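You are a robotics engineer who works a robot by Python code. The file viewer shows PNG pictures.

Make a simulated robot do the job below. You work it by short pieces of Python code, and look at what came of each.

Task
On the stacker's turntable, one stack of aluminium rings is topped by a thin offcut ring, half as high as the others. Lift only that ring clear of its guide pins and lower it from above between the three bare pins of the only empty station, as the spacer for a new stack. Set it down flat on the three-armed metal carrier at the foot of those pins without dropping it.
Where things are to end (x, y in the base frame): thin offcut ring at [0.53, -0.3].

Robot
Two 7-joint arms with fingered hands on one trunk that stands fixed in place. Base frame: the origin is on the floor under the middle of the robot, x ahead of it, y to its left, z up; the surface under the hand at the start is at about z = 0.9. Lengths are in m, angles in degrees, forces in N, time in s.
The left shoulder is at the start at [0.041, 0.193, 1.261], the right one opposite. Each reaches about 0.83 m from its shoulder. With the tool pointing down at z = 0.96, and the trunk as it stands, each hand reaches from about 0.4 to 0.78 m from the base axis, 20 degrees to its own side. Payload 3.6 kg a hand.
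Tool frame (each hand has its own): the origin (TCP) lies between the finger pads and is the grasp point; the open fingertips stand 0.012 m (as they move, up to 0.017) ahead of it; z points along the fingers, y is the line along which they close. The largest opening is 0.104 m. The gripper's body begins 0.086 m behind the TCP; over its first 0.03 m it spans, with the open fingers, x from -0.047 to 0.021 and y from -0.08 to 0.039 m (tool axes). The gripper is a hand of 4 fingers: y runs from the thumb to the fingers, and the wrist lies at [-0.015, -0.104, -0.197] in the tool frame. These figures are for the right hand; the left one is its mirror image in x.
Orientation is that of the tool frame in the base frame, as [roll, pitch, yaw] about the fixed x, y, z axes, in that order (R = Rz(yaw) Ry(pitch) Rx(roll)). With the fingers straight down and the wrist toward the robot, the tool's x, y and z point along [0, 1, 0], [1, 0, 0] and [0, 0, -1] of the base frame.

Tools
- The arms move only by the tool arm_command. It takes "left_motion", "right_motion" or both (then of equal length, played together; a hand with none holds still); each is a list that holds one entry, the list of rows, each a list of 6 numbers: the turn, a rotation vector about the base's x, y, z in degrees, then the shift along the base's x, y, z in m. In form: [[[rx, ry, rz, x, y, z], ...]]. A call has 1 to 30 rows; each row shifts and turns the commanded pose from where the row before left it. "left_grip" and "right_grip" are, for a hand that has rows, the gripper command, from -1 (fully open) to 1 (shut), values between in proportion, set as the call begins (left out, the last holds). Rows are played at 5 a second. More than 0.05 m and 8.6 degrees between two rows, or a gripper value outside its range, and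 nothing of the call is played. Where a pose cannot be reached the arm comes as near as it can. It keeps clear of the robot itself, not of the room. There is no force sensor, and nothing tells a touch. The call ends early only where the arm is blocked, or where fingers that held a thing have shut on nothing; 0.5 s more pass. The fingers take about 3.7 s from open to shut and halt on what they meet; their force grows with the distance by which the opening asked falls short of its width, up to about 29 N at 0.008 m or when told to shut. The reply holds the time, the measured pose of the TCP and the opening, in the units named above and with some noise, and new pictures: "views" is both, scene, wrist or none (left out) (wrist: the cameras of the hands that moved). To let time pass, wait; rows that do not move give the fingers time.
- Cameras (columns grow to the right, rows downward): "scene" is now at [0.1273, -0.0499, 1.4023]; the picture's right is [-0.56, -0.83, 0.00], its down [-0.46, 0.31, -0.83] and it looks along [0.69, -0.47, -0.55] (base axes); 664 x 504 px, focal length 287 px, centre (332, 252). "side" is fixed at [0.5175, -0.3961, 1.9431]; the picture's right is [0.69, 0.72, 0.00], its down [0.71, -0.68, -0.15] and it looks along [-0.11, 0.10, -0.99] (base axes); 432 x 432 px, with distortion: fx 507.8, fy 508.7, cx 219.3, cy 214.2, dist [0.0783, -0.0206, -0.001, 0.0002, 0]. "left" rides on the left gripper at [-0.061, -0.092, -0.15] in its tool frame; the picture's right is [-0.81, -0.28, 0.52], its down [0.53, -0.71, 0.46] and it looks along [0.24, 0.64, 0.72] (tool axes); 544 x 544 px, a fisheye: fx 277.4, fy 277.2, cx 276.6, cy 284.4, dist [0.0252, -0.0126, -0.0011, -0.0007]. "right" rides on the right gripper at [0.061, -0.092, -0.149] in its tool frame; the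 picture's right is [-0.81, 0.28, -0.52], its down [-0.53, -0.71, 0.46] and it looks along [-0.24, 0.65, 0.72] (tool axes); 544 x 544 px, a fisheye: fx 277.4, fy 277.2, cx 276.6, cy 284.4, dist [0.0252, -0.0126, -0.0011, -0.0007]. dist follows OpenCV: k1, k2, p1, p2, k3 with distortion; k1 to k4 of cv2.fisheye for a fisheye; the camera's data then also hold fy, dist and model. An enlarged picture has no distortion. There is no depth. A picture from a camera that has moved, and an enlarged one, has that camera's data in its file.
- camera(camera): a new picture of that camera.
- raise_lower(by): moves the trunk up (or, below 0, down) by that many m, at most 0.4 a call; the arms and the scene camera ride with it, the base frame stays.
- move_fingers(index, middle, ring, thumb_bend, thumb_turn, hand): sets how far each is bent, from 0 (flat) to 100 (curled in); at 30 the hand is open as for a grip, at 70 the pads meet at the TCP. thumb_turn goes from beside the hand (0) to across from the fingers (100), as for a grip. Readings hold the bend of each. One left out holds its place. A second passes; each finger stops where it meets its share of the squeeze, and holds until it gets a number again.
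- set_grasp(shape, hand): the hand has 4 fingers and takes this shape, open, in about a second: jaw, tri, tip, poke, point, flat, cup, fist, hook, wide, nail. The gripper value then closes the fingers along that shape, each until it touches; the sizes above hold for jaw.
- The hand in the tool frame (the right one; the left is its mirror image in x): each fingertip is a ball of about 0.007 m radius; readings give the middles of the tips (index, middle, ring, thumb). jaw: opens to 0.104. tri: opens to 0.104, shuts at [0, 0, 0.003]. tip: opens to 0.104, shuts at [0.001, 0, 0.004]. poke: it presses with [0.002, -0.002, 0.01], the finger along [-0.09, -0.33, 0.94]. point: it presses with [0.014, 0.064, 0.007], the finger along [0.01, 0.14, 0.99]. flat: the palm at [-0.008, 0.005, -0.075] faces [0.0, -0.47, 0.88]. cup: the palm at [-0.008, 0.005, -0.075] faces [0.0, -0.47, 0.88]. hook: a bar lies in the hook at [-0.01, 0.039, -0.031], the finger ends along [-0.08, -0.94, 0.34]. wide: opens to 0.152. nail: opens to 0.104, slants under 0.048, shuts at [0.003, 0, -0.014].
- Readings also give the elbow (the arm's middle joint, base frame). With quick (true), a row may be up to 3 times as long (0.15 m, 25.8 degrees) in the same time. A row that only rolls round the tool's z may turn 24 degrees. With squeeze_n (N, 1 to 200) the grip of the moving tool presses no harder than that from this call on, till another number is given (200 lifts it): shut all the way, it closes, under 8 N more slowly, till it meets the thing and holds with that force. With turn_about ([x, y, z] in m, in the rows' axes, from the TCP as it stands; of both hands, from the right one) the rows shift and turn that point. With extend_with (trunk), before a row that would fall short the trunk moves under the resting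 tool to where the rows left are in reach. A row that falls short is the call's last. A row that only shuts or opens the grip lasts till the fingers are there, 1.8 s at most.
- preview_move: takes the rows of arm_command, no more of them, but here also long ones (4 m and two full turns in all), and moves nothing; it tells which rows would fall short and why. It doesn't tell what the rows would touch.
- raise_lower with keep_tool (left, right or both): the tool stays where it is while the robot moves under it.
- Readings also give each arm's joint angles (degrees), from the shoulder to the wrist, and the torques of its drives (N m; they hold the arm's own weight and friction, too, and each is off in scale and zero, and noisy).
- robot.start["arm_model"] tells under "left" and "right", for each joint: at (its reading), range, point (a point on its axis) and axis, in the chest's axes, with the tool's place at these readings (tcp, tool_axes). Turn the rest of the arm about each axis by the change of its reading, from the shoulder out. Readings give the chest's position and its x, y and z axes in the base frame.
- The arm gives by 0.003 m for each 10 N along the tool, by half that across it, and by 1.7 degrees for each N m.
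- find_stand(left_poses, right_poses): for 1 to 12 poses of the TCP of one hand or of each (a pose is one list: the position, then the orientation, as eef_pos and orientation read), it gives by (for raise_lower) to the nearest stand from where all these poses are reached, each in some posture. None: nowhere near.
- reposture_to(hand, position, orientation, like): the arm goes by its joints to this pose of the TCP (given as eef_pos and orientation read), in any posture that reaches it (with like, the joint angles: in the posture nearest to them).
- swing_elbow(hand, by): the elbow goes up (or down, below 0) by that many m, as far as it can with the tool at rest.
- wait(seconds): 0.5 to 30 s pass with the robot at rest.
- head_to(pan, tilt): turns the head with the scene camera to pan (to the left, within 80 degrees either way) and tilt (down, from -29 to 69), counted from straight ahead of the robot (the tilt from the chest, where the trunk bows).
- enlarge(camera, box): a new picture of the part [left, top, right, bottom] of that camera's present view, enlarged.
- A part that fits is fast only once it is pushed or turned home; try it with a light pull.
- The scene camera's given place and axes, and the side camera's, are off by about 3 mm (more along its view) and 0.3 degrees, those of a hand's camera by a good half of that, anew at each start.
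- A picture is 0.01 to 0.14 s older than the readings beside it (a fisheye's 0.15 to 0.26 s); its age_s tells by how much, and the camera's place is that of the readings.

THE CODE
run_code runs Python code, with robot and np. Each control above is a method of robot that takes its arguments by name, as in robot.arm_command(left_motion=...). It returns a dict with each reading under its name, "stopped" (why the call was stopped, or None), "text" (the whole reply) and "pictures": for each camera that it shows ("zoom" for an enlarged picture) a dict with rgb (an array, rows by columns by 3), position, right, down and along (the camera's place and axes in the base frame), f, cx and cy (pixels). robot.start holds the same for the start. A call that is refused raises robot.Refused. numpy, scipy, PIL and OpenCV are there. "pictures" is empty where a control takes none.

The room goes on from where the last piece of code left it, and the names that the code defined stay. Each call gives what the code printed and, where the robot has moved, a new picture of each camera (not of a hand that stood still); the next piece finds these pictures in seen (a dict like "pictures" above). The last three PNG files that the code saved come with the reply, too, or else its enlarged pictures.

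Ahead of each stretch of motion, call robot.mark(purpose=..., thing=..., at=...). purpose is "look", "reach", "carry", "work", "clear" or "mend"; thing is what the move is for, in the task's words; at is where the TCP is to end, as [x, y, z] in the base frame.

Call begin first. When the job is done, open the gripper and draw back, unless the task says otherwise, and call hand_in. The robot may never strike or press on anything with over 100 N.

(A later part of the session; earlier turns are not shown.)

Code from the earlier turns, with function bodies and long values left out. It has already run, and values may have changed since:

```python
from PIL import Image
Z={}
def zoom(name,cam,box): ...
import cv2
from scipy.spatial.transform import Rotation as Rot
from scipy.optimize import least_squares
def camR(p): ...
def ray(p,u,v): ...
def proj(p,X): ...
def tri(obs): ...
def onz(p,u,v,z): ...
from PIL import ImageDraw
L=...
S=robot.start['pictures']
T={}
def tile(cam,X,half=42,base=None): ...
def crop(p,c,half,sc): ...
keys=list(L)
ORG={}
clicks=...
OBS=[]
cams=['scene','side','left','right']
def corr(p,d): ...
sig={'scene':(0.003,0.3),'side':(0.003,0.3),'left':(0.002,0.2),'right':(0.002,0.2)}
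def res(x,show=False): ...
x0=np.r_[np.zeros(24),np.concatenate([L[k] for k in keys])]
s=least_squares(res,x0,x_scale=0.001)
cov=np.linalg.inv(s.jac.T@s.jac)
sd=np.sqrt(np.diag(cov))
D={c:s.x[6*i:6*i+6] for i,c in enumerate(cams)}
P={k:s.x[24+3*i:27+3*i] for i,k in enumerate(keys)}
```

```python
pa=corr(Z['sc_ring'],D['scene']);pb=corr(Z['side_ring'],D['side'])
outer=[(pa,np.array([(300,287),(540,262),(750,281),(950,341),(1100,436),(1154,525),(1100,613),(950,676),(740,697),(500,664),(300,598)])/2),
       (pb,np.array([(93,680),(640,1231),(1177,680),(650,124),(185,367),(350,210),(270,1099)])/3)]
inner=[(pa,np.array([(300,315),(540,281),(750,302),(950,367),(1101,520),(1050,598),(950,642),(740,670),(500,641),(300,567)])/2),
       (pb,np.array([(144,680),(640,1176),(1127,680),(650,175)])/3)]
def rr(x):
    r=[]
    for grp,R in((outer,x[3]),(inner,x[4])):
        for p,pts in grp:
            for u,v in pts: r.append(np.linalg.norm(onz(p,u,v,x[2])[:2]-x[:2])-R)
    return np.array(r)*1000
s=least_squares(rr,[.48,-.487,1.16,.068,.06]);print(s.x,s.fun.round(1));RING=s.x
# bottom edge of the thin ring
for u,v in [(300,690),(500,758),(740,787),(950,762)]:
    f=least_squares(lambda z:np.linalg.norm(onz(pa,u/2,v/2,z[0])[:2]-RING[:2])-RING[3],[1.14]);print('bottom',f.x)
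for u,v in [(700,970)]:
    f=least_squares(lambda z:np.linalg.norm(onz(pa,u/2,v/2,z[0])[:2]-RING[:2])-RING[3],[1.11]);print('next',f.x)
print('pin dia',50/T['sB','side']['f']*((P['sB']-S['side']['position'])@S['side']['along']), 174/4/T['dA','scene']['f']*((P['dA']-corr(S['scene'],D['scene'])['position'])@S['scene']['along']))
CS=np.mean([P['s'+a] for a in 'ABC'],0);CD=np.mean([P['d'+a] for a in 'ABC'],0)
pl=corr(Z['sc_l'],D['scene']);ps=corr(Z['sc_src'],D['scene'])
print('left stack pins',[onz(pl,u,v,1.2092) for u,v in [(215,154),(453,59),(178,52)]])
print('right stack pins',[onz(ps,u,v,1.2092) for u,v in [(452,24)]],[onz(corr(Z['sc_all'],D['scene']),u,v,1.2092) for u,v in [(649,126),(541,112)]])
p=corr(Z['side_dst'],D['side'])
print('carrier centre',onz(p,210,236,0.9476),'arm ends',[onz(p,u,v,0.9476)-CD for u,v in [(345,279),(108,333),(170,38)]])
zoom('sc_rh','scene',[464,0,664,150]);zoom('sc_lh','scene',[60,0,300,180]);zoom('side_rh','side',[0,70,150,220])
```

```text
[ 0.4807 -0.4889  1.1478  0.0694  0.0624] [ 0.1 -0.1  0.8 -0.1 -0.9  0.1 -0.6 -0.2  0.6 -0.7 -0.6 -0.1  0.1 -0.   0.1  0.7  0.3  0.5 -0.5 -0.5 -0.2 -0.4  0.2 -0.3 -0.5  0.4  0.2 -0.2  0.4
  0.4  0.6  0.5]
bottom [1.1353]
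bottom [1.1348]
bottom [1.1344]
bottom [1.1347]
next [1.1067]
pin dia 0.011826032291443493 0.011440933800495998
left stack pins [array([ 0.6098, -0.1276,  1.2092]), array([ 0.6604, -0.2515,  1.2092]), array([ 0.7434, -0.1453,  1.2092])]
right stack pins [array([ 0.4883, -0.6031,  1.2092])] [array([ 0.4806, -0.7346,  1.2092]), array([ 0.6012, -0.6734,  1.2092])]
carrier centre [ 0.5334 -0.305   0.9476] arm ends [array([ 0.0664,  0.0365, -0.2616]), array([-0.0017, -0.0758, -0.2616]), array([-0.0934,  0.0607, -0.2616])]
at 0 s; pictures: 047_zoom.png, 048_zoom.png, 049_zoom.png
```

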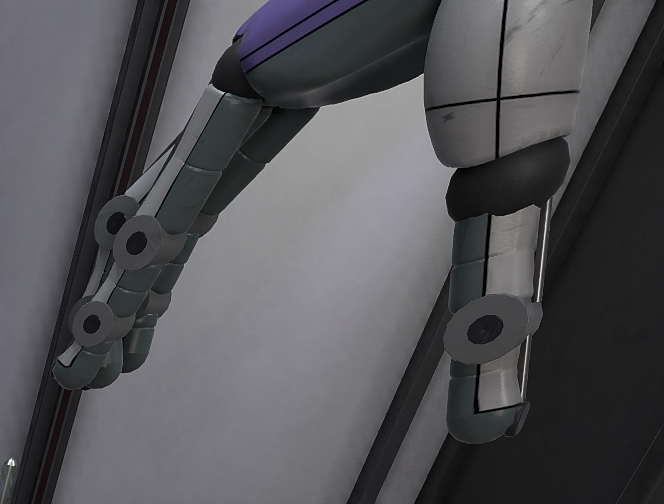

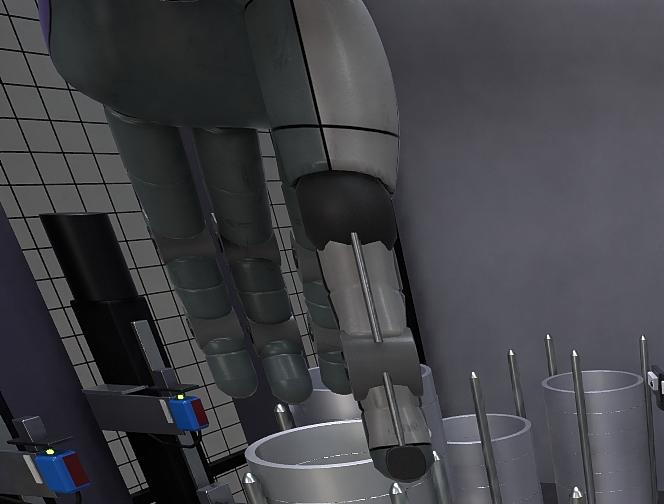

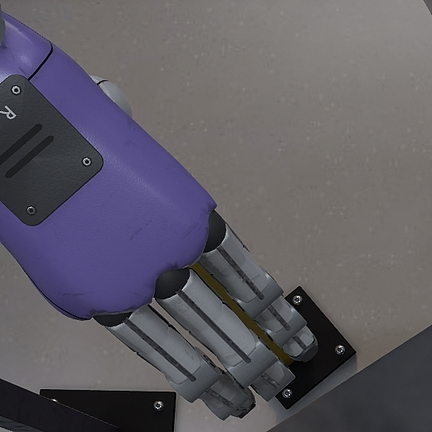

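```python
def Rtool(phi,al):
    ph,a=np.radians([phi,al]);yh=-np.array([np.cos(ph),np.sin(ph),0]);up=np.array([0,0,1.])
    y=yh*np.cos(a)+up*np.sin(a);z=-up*np.cos(a)+yh*np.sin(a);return np.c_[np.cross(y,z),y,z]
def Rof(r,h='right'): return Rot.from_euler('xyz',r[h+'_orientation'],degrees=True).as_matrix()
def row(a,b): return [float(v) for v in np.r_[Rot.from_matrix(b[1]@a[1].T).as_rotvec(degrees=True),b[0]-a[0]]]
def gp(c,phi,z,al=10,rad=0.0657):
    return (np.array([c[0]+rad*np.cos(np.radians(phi)),c[1]+rad*np.sin(np.radians(phi)),z]),Rtool(phi,al))
cur=(np.array(robot.start['right_eef_pos']),Rof(robot.start))
for ph in (142,):
    W=[cur,gp(RING,ph,1.245),gp(RING,ph,1.1445),gp(RING,ph,1.25),gp(CD,208,1.25),gp(CD,208,1.1),gp(CD,208,0.958)]
    for n in range(2,len(W)+1):
        r=robot.preview_move(right_motion=[[row(a,b) for a,b in zip(W[:n-1],W[1:n])]]);print(n,r)
AM=robot.start['arm_model']['right']
def fk(q,rd=robot.start):
    pts=np.array(AM['point']+[AM['tcp']],float);ax=np.array(AM['axis'],float);Rt=np.array(AM['tool_axes']).T
    for i in range(7):
        Ri=Rot.from_rotvec(ax[i]/np.linalg.norm(ax[i])*np.radians(q[i]-AM['at'][i])).as_matrix()
        pts[i+1:]=(pts[i+1:]-pts[i])@Ri.T+pts[i];ax[i+1:]=ax[i+1:]@Ri.T;Rt=Ri@Rt
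    C=np.array(rd['chest axes']).T
    return pts@C.T+rd['chest position'],C@Rt
lo,hi=np.array(AM['range']).T
def ik(pose,q0):
    def f(q):
        p,R=fk(q);return np.r_[(p[-1]-pose[0])*1000,Rot.from_matrix(R@pose[1].T).as_rotvec()*300,(q-q0)*0.01]
    s=least_squares(f,np.clip(q0,lo+1.1,hi-1.1),bounds=(lo+1,hi-1));return s.x,np.abs(s.fun[:6]).max()
def interp(a,b,t): return (a[0]+(b[0]-a[0])*t,Rot.from_rotvec(Rot.from_matrix(b[1]@a[1].T).as_rotvec()*t).as_matrix()@a[1])
q=np.array(AM['at'])
for a,b in zip(W[:-1],W[1:]):
    for t in np.linspace(0,1,8)[1:]: q,e=ik(interp(a,b,t),q)
    p,_=fk(q);print(q.round(0),round(e,2),'elbow',p[3],'wrist',p[5])
```

```text
2 {'stopped': None, 'text': 'every row is in reach\nright fingertips at the last pose, as now bent (base frame): [[0.477, -0.479, 1.253], [0.468, -0.493, 1.253], [0.457, -0.506, 1.257], [0.383, -0.412, 1.234]]', 'every row is in reach': '', 'right fingertips at the last pose, as now bent (base frame)': [[0.477, -0.479, 1.253], [0.468, -0.493, 1.253], [0.457, -0.506, 1.257], [0.383, -0.412, 1.234]], 'pictures': {}}
3 {'stopped': None, 'text': 'every row is in reach\nright fingertips at the last pose, as now bent (base frame): [[0.477, -0.479, 1.153], [0.468, -0.493, 1.152], [0.457, -0.506, 1.156], [0.383, -0.412, 1.134]]', 'every row is in reach': '', 'right fingertips at the last pose, as now bent (base frame)': [[0.477, -0.479, 1.153], [0.468, -0.493, 1.152], [0.457, -0.506, 1.156], [0.383, -0.412, 1.134]], 'pictures': {}}
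4 {'stopped': None, 'text': 'every row is in reach\nright fingertips at the last pose, as now bent (base frame): [[0.477, -0.479, 1.258], [0.468, -0.493, 1.258], [0.457, -0.506, 1.262], [0.383, -0.412, 1.239]]', 'every row is in reach': '', 'right fingertips at the last pose, as now bent (base frame)': [[0.477, -0.479, 1.258], [0.468, -0.493, 1.258], [0.457, -0.506, 1.262], [0.383, -0.412, 1.239]], 'pictures': {}}
5 {'stopped': None, 'text': 'right hand would fall short: row 4 (row 4: joint 7 at its end (1 is at the shoulder); short by 0.015 m and 9.0 degrees; another posture of the arm reaches the last pose; with extend_with the robot looks for a place from which the rows are in reach)\nright fingertips at the last pose, as now bent (base frame): [[0.523, -0.303, 1.258], [0.532, -0.318, 1.258], [0.54, -0.333, 1.262], [0.424, -0.363, 1.239]]', 'right hand would fall short': 'row 4 (row 4: joint 7 at its end (1 is at the shoulder); short by 0.015 m and 9.0 degrees; another posture of the arm reaches the last pose; with extend_with the robot looks for a place from which the rows are in reach)', 'right fingertips at the last pose, as now bent (base frame)': [[0.523, -0.303, 1.258], [0.532, -0.318, 1.258], [0.54, -0.333, 1.262], [0.424, -0.363, 1.239]], 'pictures': {}}
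6 {'stopped': None, 'text': 'right hand would fall short: row 4, 5 (row 4: joint 7 at its end (1 is at the shoulder); short by 0.015 m and 9.0 degrees; another posture of the arm reaches the last pose; with extend_with the robot looks for a place from which the rows are in reach)\nright fingertips at the last pose, as now bent (base frame): [[0.523, -0.303, 1.108], [0.532, -0.318, 1.108], [0.54, -0.333, 1.112], [0.424, -0.363, 1.089]]', 'right hand would fall short': 'row 4, 5 (row 4: joint 7 at its end (1 is at the shoulder); short by 0.015 m and 9.0 degrees; another posture of the arm reaches the last pose; with extend_with the robot looks for a place from which the rows are in reach)', 'right fingertips at the last pose, as now bent (base frame)': [[0.523, -0.303, 1.108], [0.532, -0.318, 1.108], [0.54, -0.333, 1.112], [0.424, -0.363, 1.089]], 'pictures': {}}
7 {'stopped': None, 'text': 'right hand would fall short: row 4, 5, 6 (row 4: joint 7 at its end (1 is at the shoulder); short by 0.015 m and 9.0 degrees; another posture of the arm reaches the last pose; with extend_with the robot looks for a place from which the rows are in reach)\nright fingertips at the last pose, as now bent (base frame): [[0.523, -0.303, 0.966], [0.532, -0.318, 0.966], [0.54, -0.333, 0.97], [0.424, -0.363, 0.947]]', 'right hand would fall short': 'row 4, 5, 6 (row 4: joint 7 at its end (1 is at the shoulder); short by 0.015 m and 9.0 degrees; another posture of the arm reaches the last pose; with extend_with the robot looks for a place from which the rows are in reach)', 'right fingertips at the last pose, as now bent (base frame)': [[0.523, -0.303, 0.966], [0.532, -0.318, 0.966], [0.54, -0.333, 0.97], [0.424, -0.363, 0.947]], 'pictures': {}}
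[  28.  107.   10.  117. -108.   80. -113.] 0.0 elbow [ 0.0524 -0.4892  1.36  ] wrist [ 0.3117 -0.3759  1.4211]
[  38.  101.  -14.  124. -123.   75. -104.] 0.0 elbow [ 0.0505 -0.5006  1.3164] wrist [ 0.3117 -0.3759  1.3206]
[  29.  110.    8.  116. -106.   78. -113.] 0.0 elbow [ 0.0487 -0.4846  1.373 ] wrist [ 0.3117 -0.3759  1.4261]
[ -65.  101.  114.  108.  -86.   73. -171.] 26.52 elbow [ 0.125  -0.4937  1.2822] wrist [ 0.3497 -0.3818  1.4265]
[   3.  104.    8.  117.  -90.   31. -171.] 20.25 elbow [ 0.089  -0.4948  1.3272] wrist [ 0.3514 -0.3854  1.2727]
[ -28.  123.   -1.  106.  -99.  -11. -158.] 0.0 elbow [ 0.1842 -0.4531  1.3591] wrist [ 0.362  -0.4136  1.1341]
at 0 s; pictures: scene, side
```

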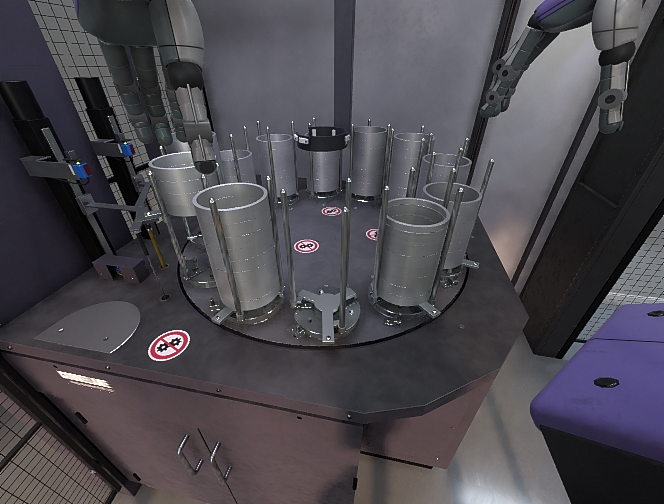

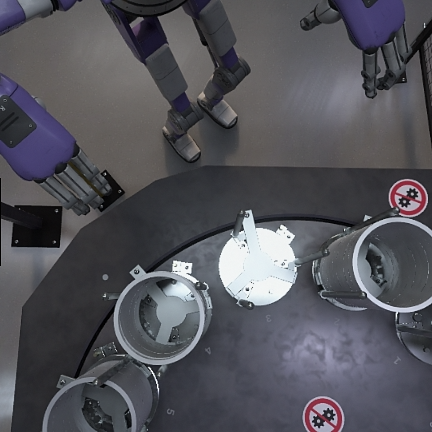

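```python
SH=fk(AM['at'])[0][1]
def swivel(p):
    n=p[5]-SH;n/=np.linalg.norm(n);dn=np.array([0,0,-1.]);u=dn-n*(n@dn);u/=np.linalg.norm(u);v=np.cross(u,n)
    e=p[3]-SH;return np.degrees(np.arctan2(e@v,e@u))
def iks(pose,sw,q0):
    def f(q):
        p,R=fk(q);return np.r_[(p[-1]-pose[0])*1000,Rot.from_matrix(R@pose[1].T).as_rotvec()*300,(swivel(p)-sw)]
    s=least_squares(f,q0);return s.x,np.abs(s.fun).max()
print('start swivel',swivel(fk(AM['at'])[0]))
for name,c,ph,zs in [('src',RING,142,(1.25,1.145)),('src',RING,130,(1.25,1.145)),('dst',CD,208,(1.24,1.1,1.03,0.958)),('dst',CD,105,(1.24,1.1,0.958))]:
    for z in zs:
        print(name,ph,z);q=np.array([30,100,10,110,-100,70,-120.])
        for sw in (130,110,90,70,50,30,10):
            q,e=iks(gp(c,ph,z),sw,q);p,_=fk(q)
            print('  ',sw,q.round(0),'ok ' if (e<0.1 and np.all(q>lo) and np.all(q<hi)) else '-- ',p[3].round(3))
W=[cur,gp(RING,135,1.245),gp(RING,135,1.1445),gp(RING,135,1.245),gp(CD,105,1.245),gp(CD,105,1.1),gp(CD,105,0.958)]
print(robot.preview_move(right_motion=[[row(a,b) for a,b in zip(W[:-1],W[1:])]])['text'])
```

```text
start swivel 50.60214531900561
src 142 1.25
   130 [  28.  138.  -11.  116.  -92.   49. -107.] ok  [ 0.031 -0.406  1.489]
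   110 [  31.  121.   -1.  116. -101.   66. -110.] ok  [ 0.034 -0.459  1.425]
   90 [  26.  105.   14.  116. -109.   83. -114.] ok  [ 0.057 -0.492  1.352]
   70 [ -66.   96.  117.  116. -119.   99. -121.] ok  [ 0.096 -0.501  1.279]
   50 [-110.  110.  172.  116. -131.  114. -132.] --  [ 0.146 -0.485  1.215]
   30 [-111.  126.  184.  116. -149.  125. -147.] --  [ 0.202 -0.446  1.168]
   10 [-107.  142.  193.  116. -171.  131. -168.] --  [ 0.256 -0.388  1.142]
src 142 1.145
   130 [  20.  129.  -16.  124. -118.   47.  -86.] ok  [ 0.062 -0.438  1.453]
   110 [  28.  113.  -12.  124. -120.   63.  -97.] ok  [ 0.049 -0.482  1.379]
   90 [  47.   96.  -20.  124. -125.   79. -107.] ok  [ 0.053 -0.504  1.294]
   70 [  24.   79.   14.  124. -132.   93. -118.] ok  [ 0.075 -0.5    1.21 ]
   50 [  36.   62.   13.  124. -143.  105. -132.] ok  [ 0.111 -0.472  1.136]
   30 [  43.   46.   17.  124. -157.  115. -149.] ok  [ 0.157 -0.422  1.081]
   10 [  51.   30.   23.  124. -174.  119. -169.] --  [ 0.207 -0.358  1.052]
src 130 1.25
   130 [ 20. 137.  -0. 115. -95.  62. -93.] ok  [ 0.063 -0.407  1.487]
   110 [  17.  121.   14.  115. -104.   80.  -96.] ok  [ 0.073 -0.458  1.424]
   90 [  -3.  106.   44.  115. -114.   96. -102.] ok  [ 0.099 -0.487  1.352]
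   70 [ -69.  103.  120.  115. -126.  111. -111.] --  [ 0.137 -0.49   1.279]
   50 [-100.  116.  161.  115. -142.  124. -124.] --  [ 0.184 -0.468  1.216]
   30 [-105.  132.  177.  115. -164.  132. -144.] --  [ 0.234 -0.422  1.168]
   10 [-104.  148.  188.  115. -190.  133. -167.] --  [ 0.28  -0.359  1.143]
src 130 1.145
   130 [  10.  130.   -4.  123. -115.   61.  -75.] ok  [ 0.097 -0.434  1.451]
   110 [   9.  113.    8.  123. -120.   77.  -84.] ok  [ 0.089 -0.479  1.378]
   90 [ -23.   97.   51.  123. -128.   92.  -94.] ok  [ 0.096 -0.499  1.294]
   70 [-123.  104.  160.  123. -138.  105. -107.] --  [ 0.117 -0.493  1.211]
   50 [-131.  121.  178.  123. -152.  116. -122.] --  [ 0.149 -0.46   1.137]
   30 [-130.  138.  188.  123. -170.  122. -142.] --  [ 0.187 -0.406  1.083]
   10 [-126.  154.  196.  123. -190.  122. -163.] --  [ 0.229 -0.336  1.054]
dst 208 1.24
   130 [  16.  134.   -6.  103.  -17.   34. -222.] --  [ 0.078 -0.419  1.473]
   110 [  15.  119.    8.  103.  -47.   42. -199.] --  [ 0.077 -0.464  1.413]
   90 [   1.  105.   34.  103.  -66.   56. -188.] --  [ 0.092 -0.49   1.344]
   70 [ -70.  100.  118.  103.  -80.   71. -183.] --  [ 0.122 -0.495  1.276]
   50 [-104.  113.  164.  103.  -92.   88. -181.] --  [ 0.163 -0.478  1.215]
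   30 [-108.  127.  181.  103. -104.  104. -184.] --  [ 0.211 -0.441  1.171]
   10 [-106.  142.  192.  103. -119.  119. -190.] --  [ 0.259 -0.388  1.147]
dst 208 1.1
   130 [   3.  124.   -8.  111.  -26.   15. -226.] --  [ 0.112 -0.455  1.416]
   110 [   5.  108.    3.  111.  -67.   28. -194.] --  [ 0.092 -0.489  1.347]
   90 [ -46.   93.   66.  111.  -83.   44. -186.] --  [ 0.087 -0.502  1.269]
   70 [-142.  105.  174.  111.  -94.   61. -186.] --  [ 0.097 -0.493  1.19 ]
   50 [-142.  121.  186.  111. -104.   78. -189.] --  [ 0.122 -0.462  1.121]
   30 [-138.  137.  195.  111. -114.   94. -194.] --  [ 0.159 -0.413  1.07 ]
   10 [-131.  151.  203.  111. -127.  109. -203.] --  [ 0.202 -0.352  1.043]
dst 208 1.03
   130 [ 171.   62. -183.  110.  -29.    8. -230.] --  [ 0.134 -0.469  1.376]
   110 [ 167.   78. -167.  110.  -78.   22. -190.] --  [ 0.104 -0.496  1.308]
   90 [  51.   84.  -39.  110.  -91.   39. -187.] --  [ 0.087 -0.501  1.23 ]
   70 [  26.   69.   -3.  110. -100.   56. -190.] --  [ 0.086 -0.484  1.153]
   50 [  28.   53.    8.  110. -109.   72. -194.] --  [ 0.101 -0.446  1.085]
   30 [  33.   38.   17.  110. -119.   88. -201.] --  [ 0.13  -0.392  1.035]
   10 [  40.   23.   26.  110. -130.  102. -211.] --  [ 0.169 -0.329  1.008]
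dst 208 0.958
   130 [ 151.   66. -171.  106.   -1.    2. -264.] --  [ 0.155 -0.477  1.327]
   110 [ 127.   80. -135.  106.  -87.   17. -189.] --  [ 0.117 -0.497  1.263]
   90 [  37.   78.  -33.  106.  -97.   33. -190.] --  [ 0.09  -0.495  1.192]
   70 [  21.   63.   -5.  106. -105.   50. -195.] --  [ 0.079 -0.47   1.12 ]
   50 [  22.   48.    7.  106. -113.   65. -201.] --  [ 0.083 -0.427  1.056]
   30 [  26.   33.   17.  106. -122.   80. -209.] --  [ 0.104 -0.37   1.009]
   10 [  32.   19.   27.  106. -133.   93. -219.] --  [ 0.139 -0.306  0.984]
dst 105 1.24
   130 [-25. 155.  50.  92. -88. 103. -59.] --  [ 0.254 -0.304  1.461]
   110 [ -39.  148.   71.   92. -101.  117.  -60.] --  [ 0.28  -0.334  1.406]
   90 [ -55.  146.   94.   92. -118.  131.  -66.] --  [ 0.304 -0.341  1.343]
   70 [ -70.  150.  117.   92. -142.  143.  -80.] --  [ 0.324 -0.326  1.281]
   50 [ -83.  158.  137.   92. -176.  148. -105.] --  [ 0.338 -0.289  1.226]
   30 [ -91.  170.  154.   92. -211.  145. -131.] --  [ 0.343 -0.235  1.185]
   10 [ -95.  183.  169.   92. -237.  134. -147.] --  [ 0.339 -0.171  1.163]
dst 105 1.1
   130 [-39. 154.  46.  99. -96.  94. -43.] --  [ 0.295 -0.308  1.403]
   110 [ -53.  146.   67.   99. -109.  110.  -46.] ok  [ 0.304 -0.344  1.34 ]
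   90 [ -70.  143.   91.   99. -125.  124.  -54.] --  [ 0.309 -0.355  1.269]
   70 [ -88.  146.  114.   99. -146.  135.  -69.] --  [ 0.309 -0.343  1.197]
   50 [-102.  155.  135.   99. -175.  140.  -91.] --  [ 0.305 -0.306  1.134]
   30 [-111.  167.  152.   99. -205.  137. -114.] --  [ 0.296 -0.251  1.088]
   10 [-116.  180.  166.   99. -229.  128. -131.] --  [ 0.285 -0.184  1.063]
dst 105 0.958
   130 [ -57.  157.   43.   94. -106.   87.  -32.] --  [ 0.332 -0.294  1.316]
   110 [ -70.  149.   63.   94. -120.  101.  -38.] --  [ 0.322 -0.331  1.258]
   90 [ -86.  145.   86.   94. -136.  113.  -48.] --  [ 0.306 -0.346  1.193]
   70 [-103.  147.  110.   94. -156.  122.  -62.] --  [ 0.285 -0.338  1.127]
   50 [-117.  155.  131.   94. -179.  125.  -80.] --  [ 0.262 -0.307  1.069]
   30 [-126.  165.  149.   94. -202.  123.  -98.] --  [ 0.24  -0.257  1.026]
   10 [-132.  178.  164.   94. -222.  115. -112.] --  [ 0.222 -0.194  1.004]
right hand would fall short: row 4, 5, 6 (row 4: the arm would meet the other arm; short by 0.025 m and 4.0 degrees; another posture of the arm reaches the last pose; with extend_with the robot looks for a place from which the rows are in reach)
right fingertips at the last pose, as now bent (base frame): [[0.537, -0.295, 0.966], [0.521, -0.301, 0.966], [0.504, -0.305, 0.97], [0.501, -0.185, 0.947]]
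at 0 s; pictures: scene, side
```

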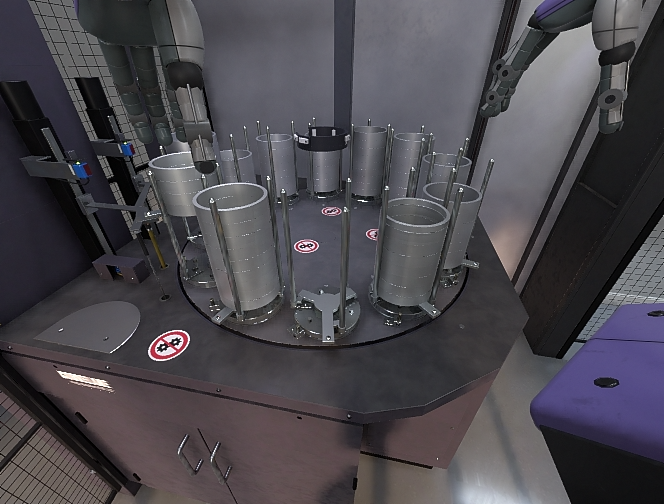

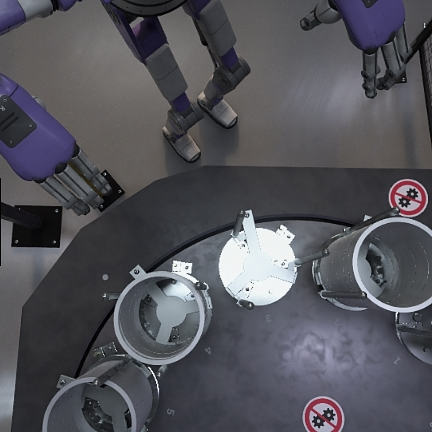

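```python
q0=np.array(AM['at'])
def segd(p,a,b):
    t=np.clip((p-a)@(b-a)/((b-a)@(b-a)),0,1);return np.linalg.norm(p-a-t*(b-a))
for z in (1.25,1.29):
  for sw,seed in ((55,[75,75,-15,115,55,-105,50]),(60,[80,78,-25,115,55,-105,50]),(65,[90,80,-35,115,55,-105,50]),(90,[26,105,14,115,70,-83,66]),(110,[26,120,0,115,80,-63,66])):
    q,e=iks(gp(RING,145,z),sw,np.array(seed,float))
    tr=np.array([fk(q0+(q-q0)*t)[0][-1] for t in np.linspace(0,1,21)])
    print(z,sw,q.round(0),round(e,2),'dev',round(max(segd(p,tr[0],tr[-1]) for p in tr),3),'minz',tr[:,2].min().round(3),'mid',tr[10].round(2))
q,e=iks(gp(RING,145,1.27),62,np.array([80,78,-25,115,55,-105,50.]))
for t in np.linspace(0,1,11):
    p,R=fk(q0+(q-q0)*t);print(p[-1].round(3),R[:,2].round(2),p[5].round(3))
```

```text
1.25 55 [  69.   76.   -9.  116.   54. -107.   49.] 0.0 dev 0.329 minz 1.25 mid [ 0.36 -0.37  1.67]
1.25 60 [  73.   80.  -16.  116.   58. -104.   51.] 0.0 dev 0.326 minz 1.25 mid [ 0.37 -0.36  1.66]
1.25 65 [  84.   83.  -30.  116.   60. -100.   53.] 0.0 dev 0.321 minz 1.25 mid [ 0.38 -0.36  1.66]
1.25 90 [ 32. 106.   8. 116.  73. -80.  62.] 0.0 dev 0.315 minz 1.25 mid [ 0.41 -0.3   1.62]
1.25 110 [ 33. 122.  -5. 116.  81. -63.  66.] 0.0 dev 0.298 minz 1.25 mid [ 0.42 -0.28  1.58]
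1.29 55 [  93.   76.  -29.  111.   58. -109.   48.] 0.0 dev 0.341 minz 1.29 mid [ 0.35 -0.39  1.69]
1.29 60 [ 104.   80.  -43.  111.   61. -106.   50.] 0.0 dev 0.336 minz 1.29 mid [ 0.36 -0.39  1.68]
1.29 65 [ 124.   82.  -66.  111.   64. -102.   52.] 0.0 dev 0.329 minz 1.29 mid [ 0.37 -0.39  1.67]
1.29 90 [ 27. 109.  17. 111.  78. -82.  59.] 0.0 dev 0.332 minz 1.29 mid [ 0.4  -0.31  1.65]
1.29 110 [ 32. 125.  -0. 111.  88. -65.  61.] 0.0 dev 0.314 minz 1.29 mid [ 0.41 -0.29  1.61]
[ 0.278 -0.414  1.356] [ 0. -0. -1.] [ 0.174 -0.429  1.553]
[ 0.32  -0.326  1.396] [ 0.15  0.51 -0.85] [ 0.187 -0.433  1.54 ]
[ 0.332 -0.262  1.473] [ 0.15  0.91 -0.39] [ 0.2   -0.435  1.528]
[ 0.331 -0.251  1.566] [0.06 0.97 0.24] [ 0.214 -0.435  1.516]
[ 0.339 -0.296  1.641] [0.04 0.62 0.78] [ 0.227 -0.433  1.504]
[ 0.367 -0.374  1.669] [0.17 0.03 0.98] [ 0.241 -0.429  1.493]
[ 0.412 -0.452  1.639] [ 0.41 -0.51  0.76] [ 0.255 -0.424  1.483]
[ 0.456 -0.502  1.559] [ 0.6  -0.77  0.23] [ 0.269 -0.416  1.473]
[ 0.48  -0.511  1.454] [ 0.61 -0.7  -0.37] [ 0.282 -0.407  1.463]
[ 0.47  -0.488  1.351] [ 0.43 -0.42 -0.8 ] [ 0.294 -0.397  1.454]
[ 0.427 -0.451  1.27 ] [ 0.14 -0.1  -0.98] [ 0.306 -0.385  1.446]
at 0 s; pictures: none, as the robot has not moved
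```

```python
for ph in (111,117):
  for z in (1.24,1.15,1.05,0.958):
    print('dst',ph,z);q=np.array([-20,150,40,95,-90,90,-60.])
    for sw in (130,120,110,100,90):
        q,e=iks(gp(CD,ph,z),sw,q);p,_=fk(q)
        print('  ',sw,q.round(0),'margin',np.minimum(q-lo,hi-q).min().round(1),p[3].round(3),p[5].round(3))
for ph in (103,108,113):
    W=[cur,gp(RING,128,1.245),gp(RING,128,1.1445),gp(RING,128,1.245),gp(CD,ph,1.245),gp(CD,ph,1.15),gp(CD,ph,1.05),gp(CD,ph,0.958)]
    rows=[row(a,b) for a,b in zip(W[:-1],W[1:])]
    lrows=[[0,0,0,-0.03,0.25,0]]+[[0]*6]*(len(rows)-1)
    print(ph,robot.preview_move(right_motion=[rows],left_motion=[lrows])['text'])
def pl6(P): return [float(v) for v in np.r_[P[0],Rot.from_matrix(P[1]).as_euler('xyz',degrees=True)]]
print(robot.find_stand(left_poses=[pl6(gp(RING,140,1.24)),pl6(gp(RING,140,1.1445))])['text'])
```

```text
dst 111 1.24
   130 [-22. 152.  49.  97. -89.  99. -61.] margin -5.5 [ 0.24  -0.317  1.467] [ 0.447 -0.121  1.416]
   120 [-29. 148.  59.  97. -95. 107. -62.] margin -1.2 [ 0.254 -0.336  1.44 ] [ 0.447 -0.121  1.416]
   110 [ -37.  145.   70.   97. -102.  114.  -63.] margin 0.7 [ 0.268 -0.349  1.409] [ 0.447 -0.121  1.416]
   100 [ -45.  143.   82.   97. -110.  122.  -65.] margin -6.8 [ 0.282 -0.356  1.377] [ 0.447 -0.121  1.416]
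   90 [ -54.  143.   94.   97. -118.  129.  -69.] margin -13.9 [ 0.295 -0.356  1.344] [ 0.447 -0.121  1.416]
dst 111 1.15
   130 [-30. 152.  46. 104. -95.  94. -50.] margin -4.8 [ 0.268 -0.322  1.433] [ 0.447 -0.121  1.326]
   120 [ -37.  147.   56.  104. -101.  102.  -51.] margin -0.0 [ 0.277 -0.342  1.403] [ 0.447 -0.121  1.326]
   110 [ -45.  143.   67.  104. -107.  110.  -53.] margin 3.6 [ 0.285 -0.357  1.369] [ 0.447 -0.121  1.326]
   100 [ -55.  141.   79.  104. -114.  117.  -56.] margin -2.3 [ 0.292 -0.366  1.333] [ 0.447 -0.121  1.326]
   90 [ -64.  141.   92.  104. -122.  124.  -61.] margin -9.5 [ 0.299 -0.368  1.296] [ 0.447 -0.121  1.326]
dst 111 1.05
   130 [ -43.  153.   44.  105. -103.   89.  -40.] margin -5.8 [ 0.302 -0.317  1.382] [ 0.447 -0.121  1.226]
   120 [ -49.  148.   53.  105. -109.   97.  -42.] margin -0.8 [ 0.303 -0.339  1.351] [ 0.447 -0.121  1.226]
   110 [ -57.  144.   64.  105. -115.  105.  -45.] margin 3.2 [ 0.303 -0.355  1.316] [ 0.447 -0.121  1.226]
   100 [ -66.  141.   76.  105. -123.  112.  -49.] margin -0.2 [ 0.302 -0.366  1.279] [ 0.447 -0.121  1.226]
   90 [ -76.  140.   89.  105. -131.  118.  -55.] margin -10.0 [ 0.299 -0.37   1.242] [ 0.447 -0.121  1.226]
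dst 111 0.958
   130 [ -56.  155.   42.  100. -111.   85.  -33.] margin -8.1 [ 0.327 -0.306  1.321] [ 0.447 -0.121  1.134]
   120 [ -62.  150.   52.  100. -117.   93.  -36.] margin -3.1 [ 0.322 -0.328  1.293] [ 0.447 -0.121  1.134]
   110 [ -69.  146.   62.  100. -124.  100.  -40.] margin -3.0 [ 0.315 -0.345  1.261] [ 0.447 -0.121  1.134]
   100 [ -77.  143.   74.  100. -131.  106.  -45.] margin -11.3 [ 0.306 -0.356  1.227] [ 0.447 -0.121  1.134]
   90 [ -86.  142.   86.  100. -139.  111.  -51.] margin -20.5 [ 0.296 -0.361  1.192] [ 0.447 -0.121  1.134]
dst 117 1.24
   130 [-19. 150.  47. 102. -90.  95. -64.] margin -3.0 [ 0.226 -0.33   1.472] [ 0.429 -0.131  1.416]
   120 [-26. 145.  57. 102. -96. 103. -65.] margin 1.6 [ 0.24  -0.349  1.444] [ 0.429 -0.131  1.416]
   110 [ -34.  142.   69.  102. -103.  111.  -66.] margin 4.2 [ 0.255 -0.363  1.412] [ 0.429 -0.131  1.416]
   100 [ -44.  140.   81.  102. -110.  118.  -68.] margin -3.5 [ 0.27  -0.371  1.379] [ 0.429 -0.131  1.416]
   90 [ -53.  140.   94.  102. -118.  126.  -72.] margin -10.9 [ 0.284 -0.372  1.344] [ 0.429 -0.131  1.416]
dst 117 1.15
   130 [-28. 149.  44. 109. -98.  90. -53.] margin -2.3 [ 0.256 -0.334  1.439] [ 0.429 -0.131  1.326]
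   120 [ -35.  144.   55.  109. -103.   99.  -54.] margin 2.8 [ 0.264 -0.356  1.407] [ 0.429 -0.131  1.326]
   110 [ -43.  140.   66.  109. -109.  107.  -56.] margin 6.6 [ 0.273 -0.371  1.372] [ 0.429 -0.131  1.326]
   100 [ -53.  138.   79.  109. -116.  114.  -60.] margin 0.6 [ 0.281 -0.38   1.335] [ 0.429 -0.131  1.326]
   90 [ -64.  137.   92.  109. -123.  122.  -65.] margin -6.7 [ 0.288 -0.382  1.296] [ 0.429 -0.131  1.326]
dst 117 1.05
   130 [ -41.  150.   42.  110. -107.   87.  -42.] margin -3.4 [ 0.292 -0.33   1.387] [ 0.429 -0.131  1.226]
   120 [ -48.  145.   52.  110. -113.   95.  -44.] margin 2.0 [ 0.293 -0.353  1.355] [ 0.429 -0.131  1.226]
   110 [ -56.  141.   63.  110. -119.  102.  -48.] margin 6.2 [ 0.293 -0.37   1.319] [ 0.429 -0.131  1.226]
   100 [ -66.  138.   76.  110. -125.  109.  -53.] margin 0.4 [ 0.291 -0.38   1.281] [ 0.429 -0.131  1.226]
   90 [ -76.  137.   89.  110. -133.  116.  -59.] margin -10.2 [ 0.288 -0.384  1.241] [ 0.429 -0.131  1.226]
dst 117 0.958
   130 [ -54.  153.   41.  105. -116.   84.  -34.] margin -5.6 [ 0.32  -0.319  1.326] [ 0.429 -0.131  1.134]
   120 [ -61.  147.   51.  105. -122.   91.  -38.] margin -0.3 [ 0.314 -0.342  1.296] [ 0.429 -0.131  1.134]
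   110 [ -68.  143.   61.  105. -128.   98.  -43.] margin -2.3 [ 0.306 -0.36   1.263] [ 0.429 -0.131  1.134]
   100 [ -77.  140.   73.  105. -135.  104.  -48.] margin -11.3 [ 0.297 -0.371  1.228] [ 0.429 -0.131  1.134]
   90 [ -87.  139.   86.  105. -142.  109.  -55.] margin -21.2 [ 0.286 -0.376  1.192] [ 0.429 -0.131  1.134]
103 right hand would fall short: row 4, 5, 7 (row 4: joint 2, 6 at its end (1 is at the shoulder); short by 0.016 m and 2.0 degrees; another posture of the arm reaches the last pose; with extend_with the robot looks for a place from which the rows are in reach)
left fingertips at the last pose, as now bent (base frame): [[0.44, 0.162, 1.339], [0.441, 0.179, 1.338], [0.442, 0.196, 1.342], [0.323, 0.168, 1.34]]
right fingertips at the last pose, as now bent (base frame): [[0.537, -0.295, 0.966], [0.521, -0.3, 0.966], [0.504, -0.303, 0.97], [0.505, -0.184, 0.947]]
108 right hand would fall short: row 7 (row 7: joint 1, 2 at its end (1 is at the shoulder); short by 0.019 m and 0.0 degrees; another posture of the arm reaches the last pose; with extend_with the robot looks for a place from which the rows are in reach)
left fingertips at the last pose, as now bent (base frame): [[0.44, 0.162, 1.339], [0.441, 0.179, 1.338], [0.442, 0.196, 1.342], [0.323, 0.168, 1.34]]
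right fingertips at the last pose, as now bent (base frame): [[0.536, -0.295, 0.966], [0.52, -0.301, 0.966], [0.504, -0.306, 0.97], [0.495, -0.187, 0.947]]
113 every row is in reach
left fingertips at the last pose, as now bent (base frame): [[0.44, 0.162, 1.339], [0.441, 0.179, 1.338], [0.442, 0.196, 1.342], [0.323, 0.168, 1.34]]
right fingertips at the last pose, as now bent (base frame): [[0.535, -0.295, 0.966], [0.52, -0.303, 0.966], [0.504, -0.309, 0.97], [0.485, -0.191, 0.947]]
by: None
at 0 s; pictures: scene, side
```

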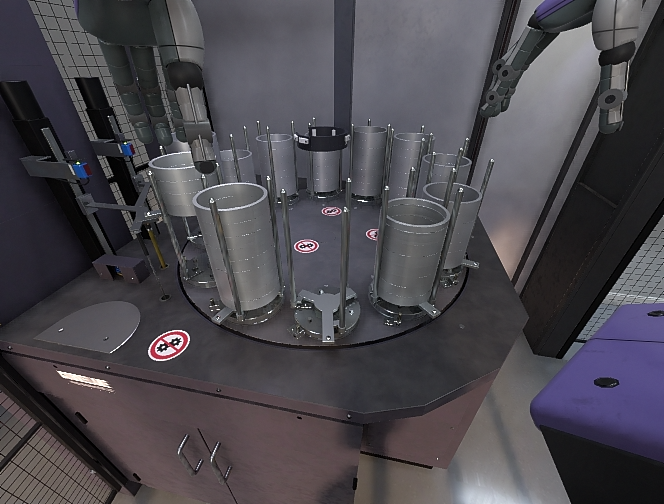

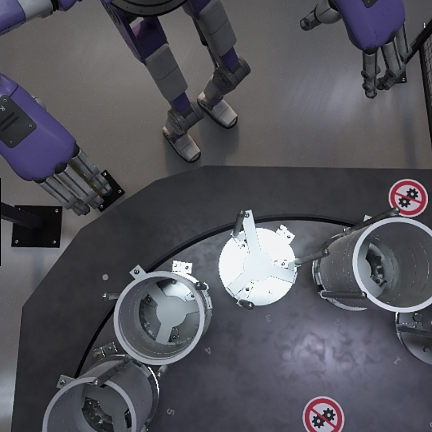

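```python
def show(r):
    for k in ['stopped','t','right_eef_pos','right_orientation','right_finger_gap','right_bend','right_fingertips','right_joint angles','right_joint torques','right_elbow','chest position']: print(' ',k,r.get(k))
PH=145
pre=gp(RING,PH,1.285)
q,e=iks(pre,57,np.array([80,78,-25,115,55,-105,50.]));print(q,e)
robot.mark(purpose='reach',thing='thin offcut ring',at=[float(v) for v in gp(RING,PH,1.1445)[0]])
r=robot.set_grasp(shape='tri',hand='right');show(r)
try:
    r=robot.reposture_to(hand='right',position=pl6(pre)[:3],orientation=pl6(pre)[3:],like=[float(v) for v in q]);print(r['text'])
except robot.Refused as ex: print('refused',ex)
```

```text
[  92.8456   77.7367  -30.8587  112.0358   58.8577 -107.7278   48.6778] 4.771421996397207e-12
  stopped None
  t 0.9
  right_eef_pos [0.2794, -0.4143, 1.3556]
  right_orientation [179.9, 0.0, 90.1]
  right_finger_gap 0.1019
  right_bend [31.0, 30.0, 92.0, 30.0, 97.0]
  right_fingertips [[0.0091, 0.0585, 0.0029], [-0.0087, 0.0586, 0.0042], [-0.0252, -0.0065, -0.0499], [-0.0003, -0.0592, 0.0021]]
  right_joint angles [66.9, 100.7, 8.7, 108.3, -72.9, 105.9, -159.6]
  right_joint torques [2.43, 8.13, 4.66, -1.89, -0.29, -0.57, 0.05]
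  right_elbow [0.013, -0.4958, 1.3271]
  chest position [0.0221, -0.0, 1.2659]
t: 4.7
left_eef_pos: [0.4127, -0.0821, 1.3421]
left_orientation: [-179.9, 0.1, 90.1]
left_finger_gap: 0.1038
left_shape: jaw
left_bend: [30.0, 30.0, 30.0, 30.0, 97.0]
left_fingertips: [[-0.0063, 0.0579, 0.003], [0.0107, 0.0586, 0.0041], [0.0276, 0.0601, -0.0002], [-0.0005, -0.059, 0.0017]]
left_joint angles: [150.5, 8.9, -85.2, 90.2, 95.5, -95.7, 81.9]
left_joint torques: [12.6, 3.12, 6.05, -5.19, -0.5, 0.02, -0.15]
left_elbow: [0.2697, 0.2125, 1.4704]
right_eef_pos: [0.3753, -0.256, 1.4223]
right_orientation: [-58.0, -46.2, -24.6]
right_finger_gap: 0.1019
right_shape: tri
right_bend: [31.0, 30.0, 95.0, 30.0, 97.0]
right_fingertips: [[0.0091, 0.0585, 0.0029], [-0.0087, 0.0586, 0.0042], [-0.0246, -0.0082, -0.055], [0.0004, -0.06, 0.0021]]
right_joint angles: [65.7, 106.0, -29.9, 111.7, 1.7, 50.8, -116.3]
right_joint torques: [4.93, 8.21, 7.04, -1.82, 0.7, -0.34, -0.06]
right_elbow: [0.0081, -0.4966, 1.3256]
trunk travel left (down, up): [-0.485, 0.052]
chest position: [0.0227, -0.0008, 1.2667]
chest axes: [[0.9504, 0.0001, -0.311], [0.0, 1.0, 0.0004], [0.311, -0.0004, 0.9504]]
head pan, tilt: [-34.2, 33.4]
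stopped (right hand): the arm was blocked; the commanded pose is now the measured one
at 5 s; pictures: scene, right, side
```

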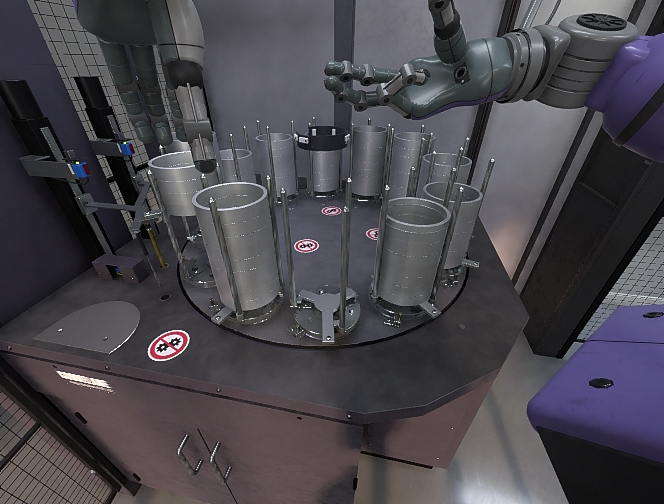

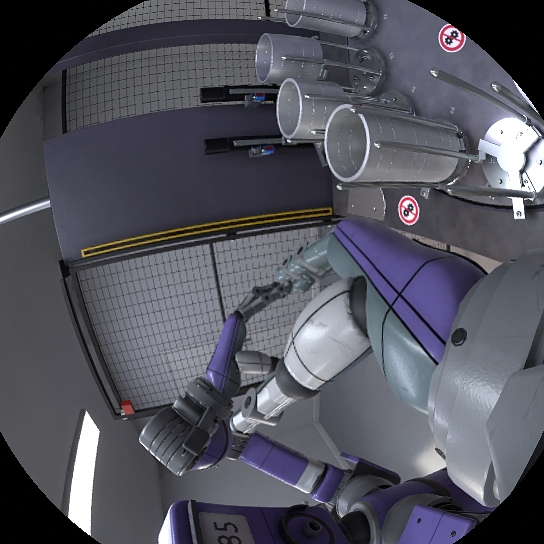

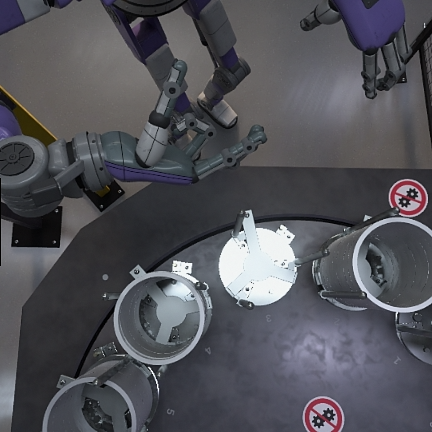

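```python
r_blk=r; S1=dict(seen)
print(tri([(corr(S['right'],D['right']),115,476),(corr(S['side'],D['side']),101,190)]))
print(tri([(corr(S['right'],D['right']),160,511),(corr(S['side'],D['side']),37,226)]))
print(onz(corr(S['right'],D['right']),115,476,0),onz(corr(S['side'],D['side']),101,190,0))
p,R=fk(r['right_joint angles'],r);print(p)
zoom('a','side',[0,60,180,240]);zoom('b','scene',[320,0,664,180]);zoom('c','right',[130,270,340,480])
```

```text
(array([-0.0382, -0.4442,  0.1397]), [0.0056, 0.0056])
(array([-0.1337, -0.714 ,  0.0293]), [0.004, 0.004])
[-0.0597 -0.4475  0.    ] [-0.0826 -0.4538  0.    ]
[[ 0.0417 -0.1254  1.2604]
 [ 0.0417 -0.1934  1.2604]
 [ 0.0227 -0.2834  1.2777]
 [ 0.0056 -0.4973  1.3276]
 [ 0.0975 -0.504   1.3568]
 [ 0.283  -0.4593  1.401 ]
 [ 0.3089 -0.4109  1.3977]
 [ 0.3742 -0.2563  1.423 ]]
at 5 s; pictures: 067_zoom.png, 068_zoom.png, 069_zoom.png
```

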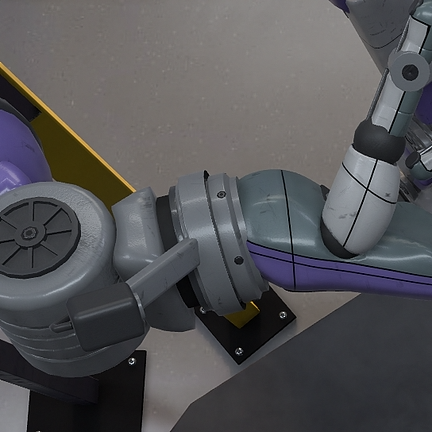

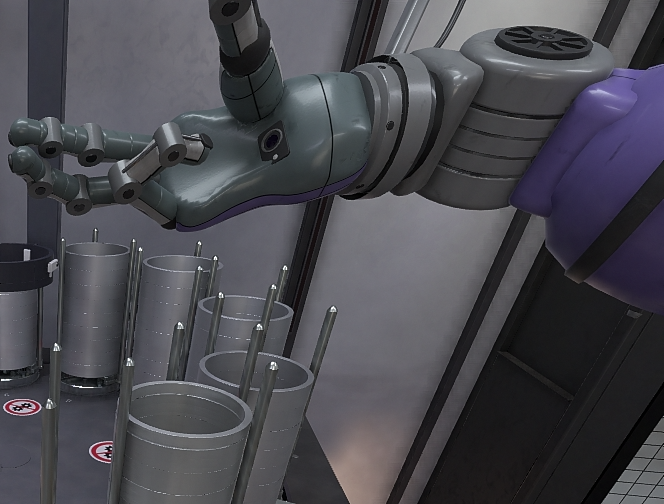

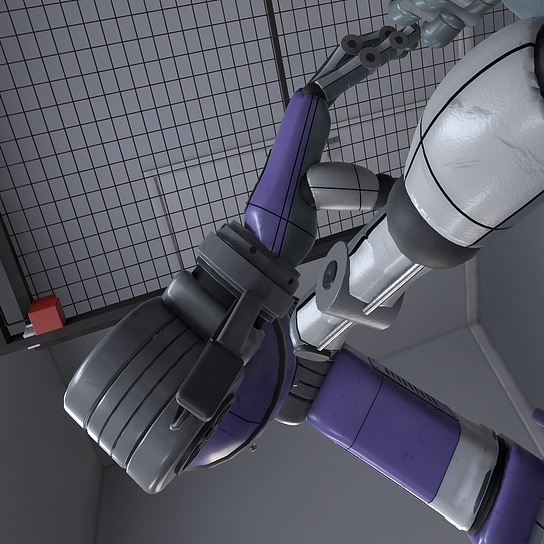

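```python
robot.mark(purpose='look',thing='post beside the right elbow',at=r['right_eef_pos'])
r=robot.head_to(pan=-78,tilt=20);H1=r['pictures']['scene']
print({a:b for a,b in H1.items() if a!='rgb'})
zoom('a','scene',[330,60,664,340])
```

```text
{'position': array([ 0.0737, -0.091 ,  1.4231]), 'right': array([-0.9778, -0.2093,  0.    ]), 'down': array([-0.0714,  0.3337, -0.94  ]), 'along': array([ 0.1968, -0.9191, -0.3413]), 'f': 287.3, 'cx': 332.0, 'cy': 252.0, 'age_s': 0.029}
at 6 s; pictures: scene, side, 071_zoom.png
```

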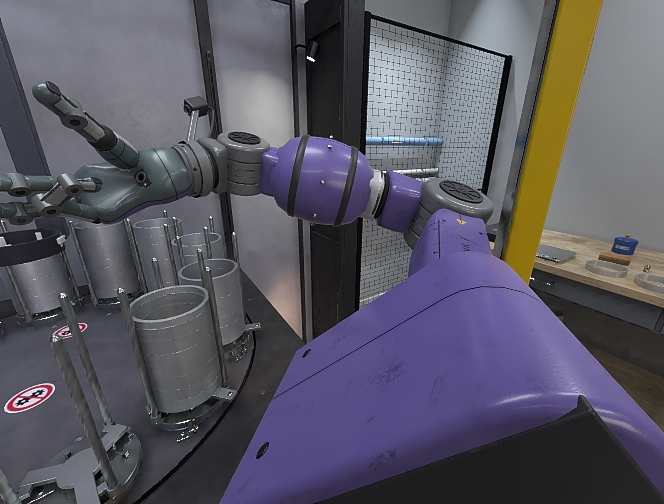

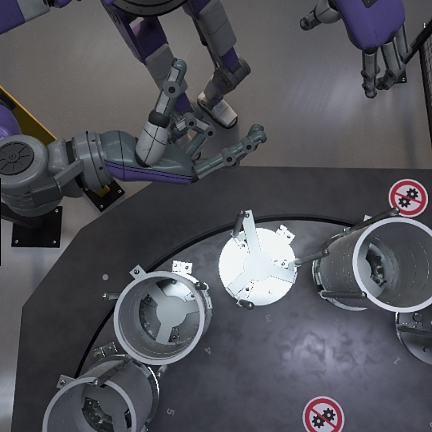

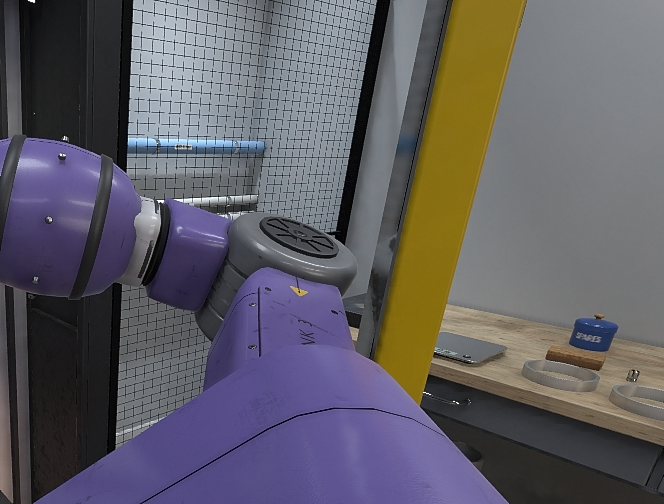

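```python
h=corr(H1,D['scene']);sd_=corr(S['side'],D['side']);rc=corr(S['right'],D['right'])
for u,v in [(517,150),(529,150),(564,150)]:
    o,d=ray(h,u,v);print('az',np.degrees(np.arctan2(d[1],d[0])).round(1),[(y,round(o[0]+d[0]/d[1]*(y-o[1]),3)) for y in (-0.43,-0.47)])
def fkfull(q,rd=robot.start):
    pts=np.array(AM['point']+[AM['tcp']],float);ax=np.array(AM['axis'],float);Rt=np.array(AM['tool_axes']).T
    for i in range(7):
        Ri=Rot.from_rotvec(ax[i]/np.linalg.norm(ax[i])*np.radians(q[i]-AM['at'][i])).as_matrix()
        pts[i+1:]=(pts[i+1:]-pts[i])@Ri.T+pts[i];ax[i+1:]=ax[i+1:]@Ri.T;Rt=Ri@Rt
    C=np.array(rd['chest axes']).T
    return pts@C.T+rd['chest position'],C@Rt,ax@C.T
def circ(c,a,rad,n=48):
    a=a/np.linalg.norm(a);u=np.cross(a,[0.3,0.5,0.81]);u/=np.linalg.norm(u);v=np.cross(a,u);t=np.linspace(0,2*np.pi,n)
    return c+rad*(np.outer(np.cos(t),u)+np.outer(np.sin(t),v))
def overlay(p,curves,name,sc=2):
    im=Image.fromarray(p['rgb']);im=im.resize((im.width*sc,im.height*sc),Image.BICUBIC);d=ImageDraw.Draw(im)
    for c,col in curves: d.line([tuple(x) for x in proj(p,c)*sc],fill=col,width=1)
    im.save(name)
def armcurves(p,ax):
    f=(p[5]-p[4]);f/=np.linalg.norm(f);hd=p[6]-p[5];hd/=np.linalg.norm(hd)
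    return [(circ(p[5]+s*ax[5],ax[5],0.042),'red') for s in (-0.042,0.042)]+[(circ(p[5]+hd*s,hd,0.038),'yellow') for s in (0.065,0.095)]+[(circ(p[5]-f*0.12,f,0.06),'lime')]+[(circ(p[3]+s*ax[3],ax[3],0.045),'cyan') for s in (-0.045,0.045)]
p,R,ax=fkfull(r['right_joint angles'],r)
zoom('a','side',[0,50,280,250]);zoom('b','scene',[60,70,400,280])
overlay(corr(Z['a'],D['side']),armcurves(p,ax),'a.png',3);overlay(corr(Z['b'],D['scene']),armcurves(p,ax),'b.png');overlay(h,armcurves(p,ax),'c.png')
qb=np.array(r['right_joint angles'])
for z in (1.26,1.285):
  for sw in (55,62):
    q,e=iks(gp(RING,145,z),sw,np.array([80,78,-25,115,55,-105,50.]))
    F=[fk(qb+(q-qb)*t)[0] for t in np.linspace(0,1,21)];tr=np.array([f[-1] for f in F])
    print(z,sw,q.round(0),'dev',round(max(segd(p,tr[0],tr[-1]) for p in tr),3),'elbow x',[round(f[3][0],3) for f in F[::4]])
```

```text
az -108.9 [(-0.43, np.float64(-0.041)), (-0.47, np.float64(-0.055))]
az -110.5 [(-0.43, np.float64(-0.052)), (-0.47, np.float64(-0.067))]
az -114.9 [(-0.43, np.float64(-0.083)), (-0.47, np.float64(-0.102))]
1.26 55 [  74.   76.  -14.  115.   55. -108.   48.] dev 0.206 elbow x [np.float64(0.004), np.float64(0.027), np.float64(0.05), np.float64(0.075), np.float64(0.1), np.float64(0.126)]
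1.26 62 [  85.   81.  -28.  115.   60. -103.   52.] dev 0.2 elbow x [np.float64(0.004), np.float64(0.021), np.float64(0.04), np.float64(0.061), np.float64(0.083), np.float64(0.107)]
1.285 55 [  89.   76.  -26.  112.   58. -109.   48.] dev 0.206 elbow x [np.float64(0.004), np.float64(0.024), np.float64(0.048), np.float64(0.074), np.float64(0.102), np.float64(0.131)]
1.285 62 [ 106.   81.  -47.  112.   62. -104.   51.] dev 0.198 elbow x [np.float64(0.004), np.float64(0.018), np.float64(0.038), np.float64(0.061), np.float64(0.087), np.float64(0.113)]
at 6 s; pictures: a.png, b.png, c.png
```

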